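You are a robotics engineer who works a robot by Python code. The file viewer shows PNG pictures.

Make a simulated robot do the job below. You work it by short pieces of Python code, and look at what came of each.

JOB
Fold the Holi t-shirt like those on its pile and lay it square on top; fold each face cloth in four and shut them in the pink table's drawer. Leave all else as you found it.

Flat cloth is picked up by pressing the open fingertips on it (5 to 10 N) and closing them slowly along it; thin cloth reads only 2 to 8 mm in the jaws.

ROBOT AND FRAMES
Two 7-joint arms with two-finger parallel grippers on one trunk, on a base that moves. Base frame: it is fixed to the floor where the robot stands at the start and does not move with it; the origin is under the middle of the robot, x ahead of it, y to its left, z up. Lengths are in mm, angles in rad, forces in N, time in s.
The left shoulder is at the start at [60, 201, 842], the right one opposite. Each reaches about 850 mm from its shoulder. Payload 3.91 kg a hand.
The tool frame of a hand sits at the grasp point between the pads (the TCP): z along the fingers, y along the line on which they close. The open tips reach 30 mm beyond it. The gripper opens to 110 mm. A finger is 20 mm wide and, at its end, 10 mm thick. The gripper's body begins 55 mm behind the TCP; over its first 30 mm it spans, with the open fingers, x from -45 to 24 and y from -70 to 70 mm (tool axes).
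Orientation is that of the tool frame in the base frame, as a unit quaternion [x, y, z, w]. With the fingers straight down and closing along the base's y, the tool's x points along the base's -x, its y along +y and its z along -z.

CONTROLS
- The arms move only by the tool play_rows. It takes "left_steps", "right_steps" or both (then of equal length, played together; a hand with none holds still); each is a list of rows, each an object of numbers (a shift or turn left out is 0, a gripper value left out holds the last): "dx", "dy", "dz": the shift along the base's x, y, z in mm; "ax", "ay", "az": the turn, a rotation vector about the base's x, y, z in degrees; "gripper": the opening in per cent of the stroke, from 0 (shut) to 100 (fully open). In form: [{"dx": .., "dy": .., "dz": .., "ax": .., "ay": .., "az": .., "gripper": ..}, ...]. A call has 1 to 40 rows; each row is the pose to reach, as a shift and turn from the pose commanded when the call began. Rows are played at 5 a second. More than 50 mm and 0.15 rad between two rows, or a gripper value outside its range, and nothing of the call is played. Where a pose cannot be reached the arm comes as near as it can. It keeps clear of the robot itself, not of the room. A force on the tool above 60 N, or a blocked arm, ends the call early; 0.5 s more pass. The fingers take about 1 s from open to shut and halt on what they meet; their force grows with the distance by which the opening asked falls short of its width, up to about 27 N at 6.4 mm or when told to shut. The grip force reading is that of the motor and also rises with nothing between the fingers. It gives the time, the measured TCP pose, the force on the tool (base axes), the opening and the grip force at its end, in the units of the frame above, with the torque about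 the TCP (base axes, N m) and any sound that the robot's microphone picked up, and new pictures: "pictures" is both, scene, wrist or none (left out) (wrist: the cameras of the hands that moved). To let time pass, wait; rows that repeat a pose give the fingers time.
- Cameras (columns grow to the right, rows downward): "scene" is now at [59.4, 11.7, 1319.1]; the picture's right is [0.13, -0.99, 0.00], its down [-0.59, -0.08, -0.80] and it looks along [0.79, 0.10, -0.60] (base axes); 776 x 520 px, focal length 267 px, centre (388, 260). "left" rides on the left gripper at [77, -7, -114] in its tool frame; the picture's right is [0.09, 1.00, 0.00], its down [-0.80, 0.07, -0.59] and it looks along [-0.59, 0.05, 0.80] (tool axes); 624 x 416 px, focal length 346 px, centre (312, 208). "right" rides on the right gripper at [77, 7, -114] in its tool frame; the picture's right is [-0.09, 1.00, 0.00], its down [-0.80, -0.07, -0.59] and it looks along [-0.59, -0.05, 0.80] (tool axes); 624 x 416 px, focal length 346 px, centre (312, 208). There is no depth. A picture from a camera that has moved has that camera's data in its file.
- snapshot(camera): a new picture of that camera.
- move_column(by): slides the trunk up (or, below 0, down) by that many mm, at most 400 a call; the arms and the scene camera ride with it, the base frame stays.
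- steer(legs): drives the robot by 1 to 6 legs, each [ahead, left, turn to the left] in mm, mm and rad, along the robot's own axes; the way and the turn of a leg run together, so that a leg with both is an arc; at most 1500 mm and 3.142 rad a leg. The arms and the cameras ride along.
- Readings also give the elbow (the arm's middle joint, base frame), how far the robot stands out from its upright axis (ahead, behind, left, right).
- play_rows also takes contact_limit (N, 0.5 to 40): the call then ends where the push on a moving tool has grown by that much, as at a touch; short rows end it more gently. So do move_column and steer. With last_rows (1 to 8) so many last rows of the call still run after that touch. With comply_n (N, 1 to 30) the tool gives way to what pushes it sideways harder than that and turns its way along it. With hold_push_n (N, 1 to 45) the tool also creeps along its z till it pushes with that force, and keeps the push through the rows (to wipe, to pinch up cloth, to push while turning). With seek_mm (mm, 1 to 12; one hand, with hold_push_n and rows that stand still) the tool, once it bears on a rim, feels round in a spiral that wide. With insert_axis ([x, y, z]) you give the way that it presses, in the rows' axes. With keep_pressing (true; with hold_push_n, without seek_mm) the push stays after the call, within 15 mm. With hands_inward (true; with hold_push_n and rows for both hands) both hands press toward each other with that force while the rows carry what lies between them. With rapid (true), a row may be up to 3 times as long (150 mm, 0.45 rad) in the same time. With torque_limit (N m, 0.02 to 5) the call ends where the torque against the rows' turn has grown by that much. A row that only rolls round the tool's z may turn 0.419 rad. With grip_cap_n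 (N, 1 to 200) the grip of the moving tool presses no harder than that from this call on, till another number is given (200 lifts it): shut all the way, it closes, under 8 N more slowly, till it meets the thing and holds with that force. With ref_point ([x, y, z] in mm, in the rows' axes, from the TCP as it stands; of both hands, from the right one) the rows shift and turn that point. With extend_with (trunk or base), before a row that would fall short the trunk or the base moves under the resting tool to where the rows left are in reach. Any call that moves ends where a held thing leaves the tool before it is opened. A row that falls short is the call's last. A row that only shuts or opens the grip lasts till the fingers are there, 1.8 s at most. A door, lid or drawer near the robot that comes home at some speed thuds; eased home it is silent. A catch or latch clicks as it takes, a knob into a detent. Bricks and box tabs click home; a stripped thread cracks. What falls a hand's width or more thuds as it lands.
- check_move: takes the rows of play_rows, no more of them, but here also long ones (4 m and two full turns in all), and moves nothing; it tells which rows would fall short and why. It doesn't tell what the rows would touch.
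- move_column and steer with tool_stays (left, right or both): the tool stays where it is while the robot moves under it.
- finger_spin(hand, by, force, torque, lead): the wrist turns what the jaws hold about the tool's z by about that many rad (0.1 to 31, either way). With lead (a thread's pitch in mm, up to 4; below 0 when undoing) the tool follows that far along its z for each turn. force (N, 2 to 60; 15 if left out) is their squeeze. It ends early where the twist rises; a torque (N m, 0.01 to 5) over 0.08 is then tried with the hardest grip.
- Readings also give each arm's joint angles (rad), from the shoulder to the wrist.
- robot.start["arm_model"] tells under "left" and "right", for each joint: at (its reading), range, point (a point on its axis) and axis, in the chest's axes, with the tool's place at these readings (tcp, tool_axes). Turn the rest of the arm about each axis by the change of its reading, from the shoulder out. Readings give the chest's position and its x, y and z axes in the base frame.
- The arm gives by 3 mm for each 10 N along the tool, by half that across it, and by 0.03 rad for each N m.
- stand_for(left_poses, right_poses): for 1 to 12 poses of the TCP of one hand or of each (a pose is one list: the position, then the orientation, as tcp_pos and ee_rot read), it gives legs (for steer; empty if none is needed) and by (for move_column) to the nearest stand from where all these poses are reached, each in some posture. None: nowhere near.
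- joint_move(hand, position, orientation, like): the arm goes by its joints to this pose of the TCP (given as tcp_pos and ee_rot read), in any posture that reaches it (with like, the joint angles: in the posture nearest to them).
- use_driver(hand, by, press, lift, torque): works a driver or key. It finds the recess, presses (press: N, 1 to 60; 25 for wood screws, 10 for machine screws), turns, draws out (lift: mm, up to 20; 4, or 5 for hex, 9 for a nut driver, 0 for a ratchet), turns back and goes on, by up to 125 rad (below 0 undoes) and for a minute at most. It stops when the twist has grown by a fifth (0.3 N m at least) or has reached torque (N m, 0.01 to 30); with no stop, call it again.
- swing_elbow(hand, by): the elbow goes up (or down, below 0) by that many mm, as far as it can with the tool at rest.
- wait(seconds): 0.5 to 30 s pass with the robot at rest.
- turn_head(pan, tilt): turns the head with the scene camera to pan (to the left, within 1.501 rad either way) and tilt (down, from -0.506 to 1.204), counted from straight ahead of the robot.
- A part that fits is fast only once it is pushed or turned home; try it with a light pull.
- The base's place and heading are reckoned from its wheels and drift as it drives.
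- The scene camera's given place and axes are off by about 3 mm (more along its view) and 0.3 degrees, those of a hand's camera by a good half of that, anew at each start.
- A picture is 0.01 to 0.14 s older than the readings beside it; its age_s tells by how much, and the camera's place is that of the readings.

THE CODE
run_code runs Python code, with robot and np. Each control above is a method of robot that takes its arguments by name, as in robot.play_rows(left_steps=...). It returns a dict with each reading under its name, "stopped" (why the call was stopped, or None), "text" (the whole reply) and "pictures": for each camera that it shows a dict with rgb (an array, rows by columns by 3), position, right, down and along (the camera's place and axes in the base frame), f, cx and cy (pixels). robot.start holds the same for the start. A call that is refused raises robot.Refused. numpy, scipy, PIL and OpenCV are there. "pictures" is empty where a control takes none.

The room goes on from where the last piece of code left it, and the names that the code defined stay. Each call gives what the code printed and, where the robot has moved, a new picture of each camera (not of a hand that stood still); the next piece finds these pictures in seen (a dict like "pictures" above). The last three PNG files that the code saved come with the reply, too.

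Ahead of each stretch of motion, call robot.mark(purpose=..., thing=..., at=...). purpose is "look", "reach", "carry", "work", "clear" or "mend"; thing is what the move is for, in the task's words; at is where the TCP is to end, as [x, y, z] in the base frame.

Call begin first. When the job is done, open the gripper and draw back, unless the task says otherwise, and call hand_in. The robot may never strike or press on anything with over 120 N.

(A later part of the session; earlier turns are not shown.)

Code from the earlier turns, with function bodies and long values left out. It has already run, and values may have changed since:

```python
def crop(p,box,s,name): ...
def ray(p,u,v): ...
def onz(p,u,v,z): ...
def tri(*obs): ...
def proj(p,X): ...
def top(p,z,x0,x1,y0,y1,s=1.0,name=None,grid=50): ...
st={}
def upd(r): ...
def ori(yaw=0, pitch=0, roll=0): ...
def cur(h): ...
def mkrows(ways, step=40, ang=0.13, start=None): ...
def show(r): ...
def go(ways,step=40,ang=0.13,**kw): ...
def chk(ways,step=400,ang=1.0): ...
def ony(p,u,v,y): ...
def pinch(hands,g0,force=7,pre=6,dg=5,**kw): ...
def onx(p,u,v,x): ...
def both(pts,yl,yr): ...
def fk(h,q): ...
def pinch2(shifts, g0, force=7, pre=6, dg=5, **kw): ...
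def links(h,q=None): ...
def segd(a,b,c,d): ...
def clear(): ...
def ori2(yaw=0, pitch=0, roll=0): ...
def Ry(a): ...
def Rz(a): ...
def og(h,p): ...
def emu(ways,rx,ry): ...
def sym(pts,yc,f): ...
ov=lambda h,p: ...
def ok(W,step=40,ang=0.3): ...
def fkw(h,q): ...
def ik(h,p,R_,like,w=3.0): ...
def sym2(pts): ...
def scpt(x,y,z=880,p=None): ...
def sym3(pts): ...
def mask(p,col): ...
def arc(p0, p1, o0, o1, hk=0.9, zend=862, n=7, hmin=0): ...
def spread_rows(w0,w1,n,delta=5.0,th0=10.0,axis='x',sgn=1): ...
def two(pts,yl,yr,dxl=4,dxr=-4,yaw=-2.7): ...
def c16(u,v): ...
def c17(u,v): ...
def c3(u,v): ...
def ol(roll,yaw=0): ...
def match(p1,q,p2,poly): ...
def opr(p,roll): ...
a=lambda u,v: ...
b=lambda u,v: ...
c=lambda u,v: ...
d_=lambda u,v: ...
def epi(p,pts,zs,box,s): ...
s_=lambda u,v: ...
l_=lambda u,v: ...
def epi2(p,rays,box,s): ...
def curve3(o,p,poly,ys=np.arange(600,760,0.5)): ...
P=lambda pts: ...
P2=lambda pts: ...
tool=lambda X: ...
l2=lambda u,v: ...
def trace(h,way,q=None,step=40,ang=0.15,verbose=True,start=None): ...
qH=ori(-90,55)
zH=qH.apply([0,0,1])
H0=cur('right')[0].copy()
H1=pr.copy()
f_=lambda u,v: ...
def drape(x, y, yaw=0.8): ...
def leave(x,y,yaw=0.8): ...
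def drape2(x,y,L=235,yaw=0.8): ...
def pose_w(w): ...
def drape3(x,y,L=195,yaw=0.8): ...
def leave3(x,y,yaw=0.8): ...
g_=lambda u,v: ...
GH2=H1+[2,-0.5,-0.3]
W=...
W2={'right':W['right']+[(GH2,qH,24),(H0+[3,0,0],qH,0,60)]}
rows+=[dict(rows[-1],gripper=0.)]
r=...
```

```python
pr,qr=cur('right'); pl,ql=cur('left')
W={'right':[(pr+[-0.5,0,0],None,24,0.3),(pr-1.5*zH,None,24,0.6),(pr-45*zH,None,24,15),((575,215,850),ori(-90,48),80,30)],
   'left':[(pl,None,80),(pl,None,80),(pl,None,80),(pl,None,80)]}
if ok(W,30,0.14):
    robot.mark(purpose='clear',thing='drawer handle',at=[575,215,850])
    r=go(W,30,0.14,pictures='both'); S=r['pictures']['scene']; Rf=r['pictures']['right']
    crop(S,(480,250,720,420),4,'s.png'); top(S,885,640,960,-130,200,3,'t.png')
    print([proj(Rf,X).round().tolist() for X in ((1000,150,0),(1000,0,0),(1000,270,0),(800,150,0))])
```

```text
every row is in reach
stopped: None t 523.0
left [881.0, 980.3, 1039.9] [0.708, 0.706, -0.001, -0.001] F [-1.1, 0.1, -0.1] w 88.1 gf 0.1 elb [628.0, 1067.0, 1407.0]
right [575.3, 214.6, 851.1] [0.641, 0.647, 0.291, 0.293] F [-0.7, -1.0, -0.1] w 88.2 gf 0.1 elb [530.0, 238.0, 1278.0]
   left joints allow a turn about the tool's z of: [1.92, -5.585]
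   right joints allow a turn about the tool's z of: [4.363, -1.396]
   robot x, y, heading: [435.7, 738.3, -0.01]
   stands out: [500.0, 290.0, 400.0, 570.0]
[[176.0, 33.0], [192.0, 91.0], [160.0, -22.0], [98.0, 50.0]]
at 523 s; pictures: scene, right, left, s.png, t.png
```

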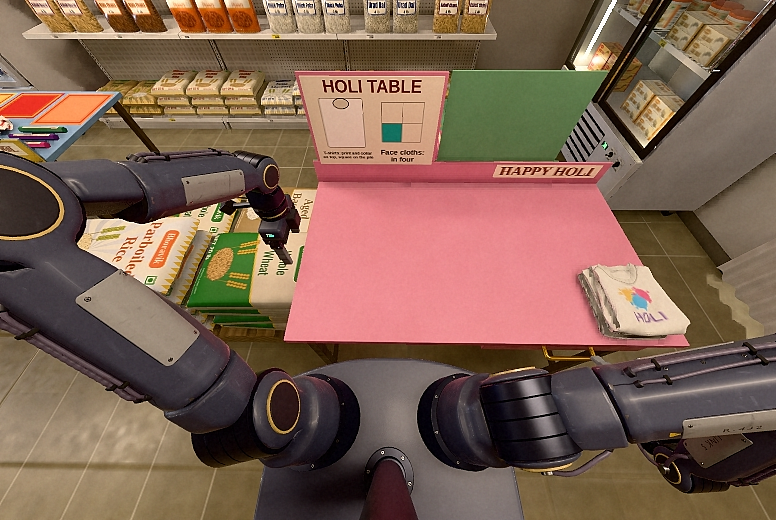

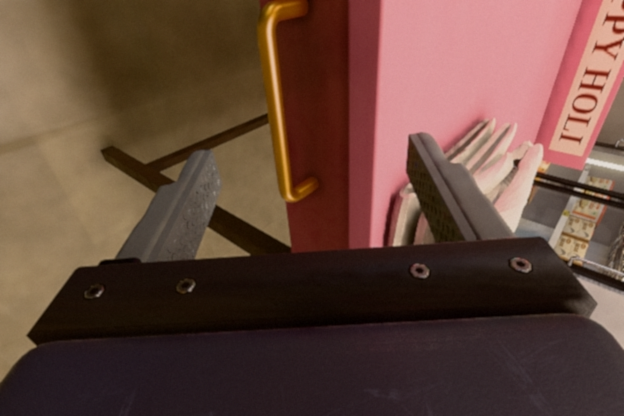

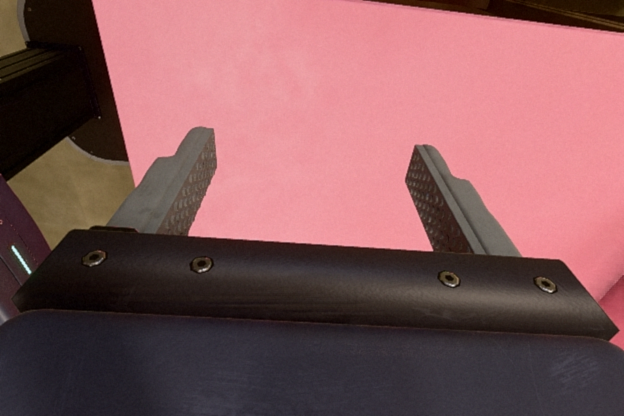

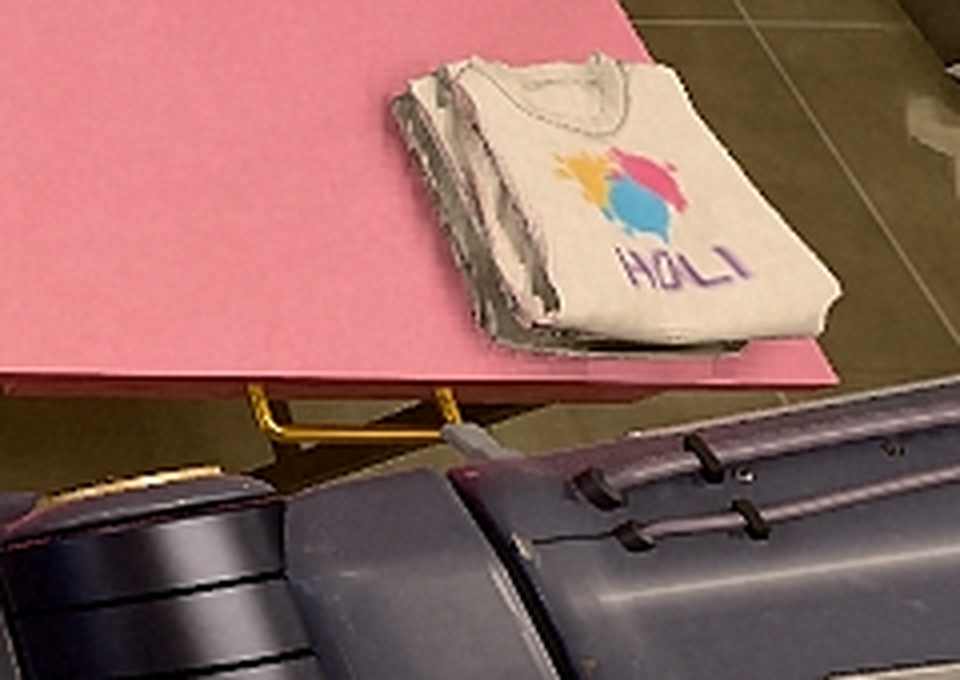

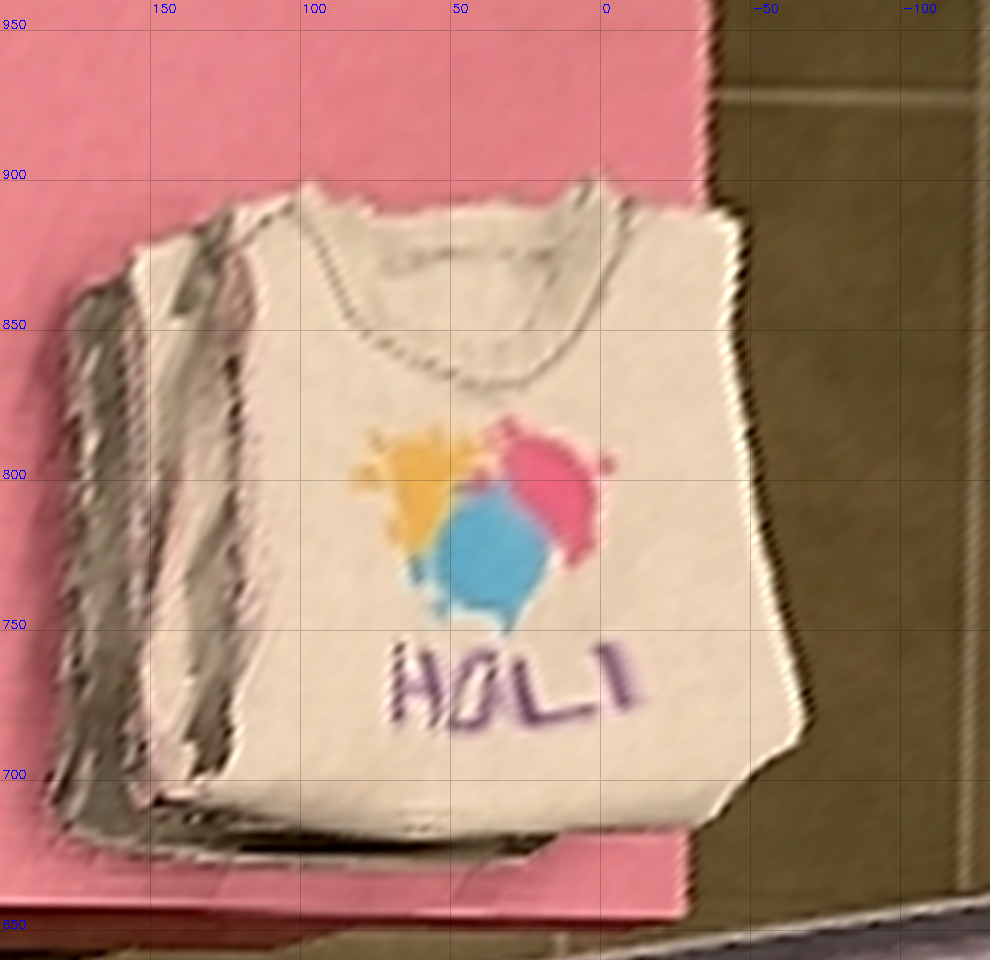

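Request:
hand_in()

```text
Handed in.
```

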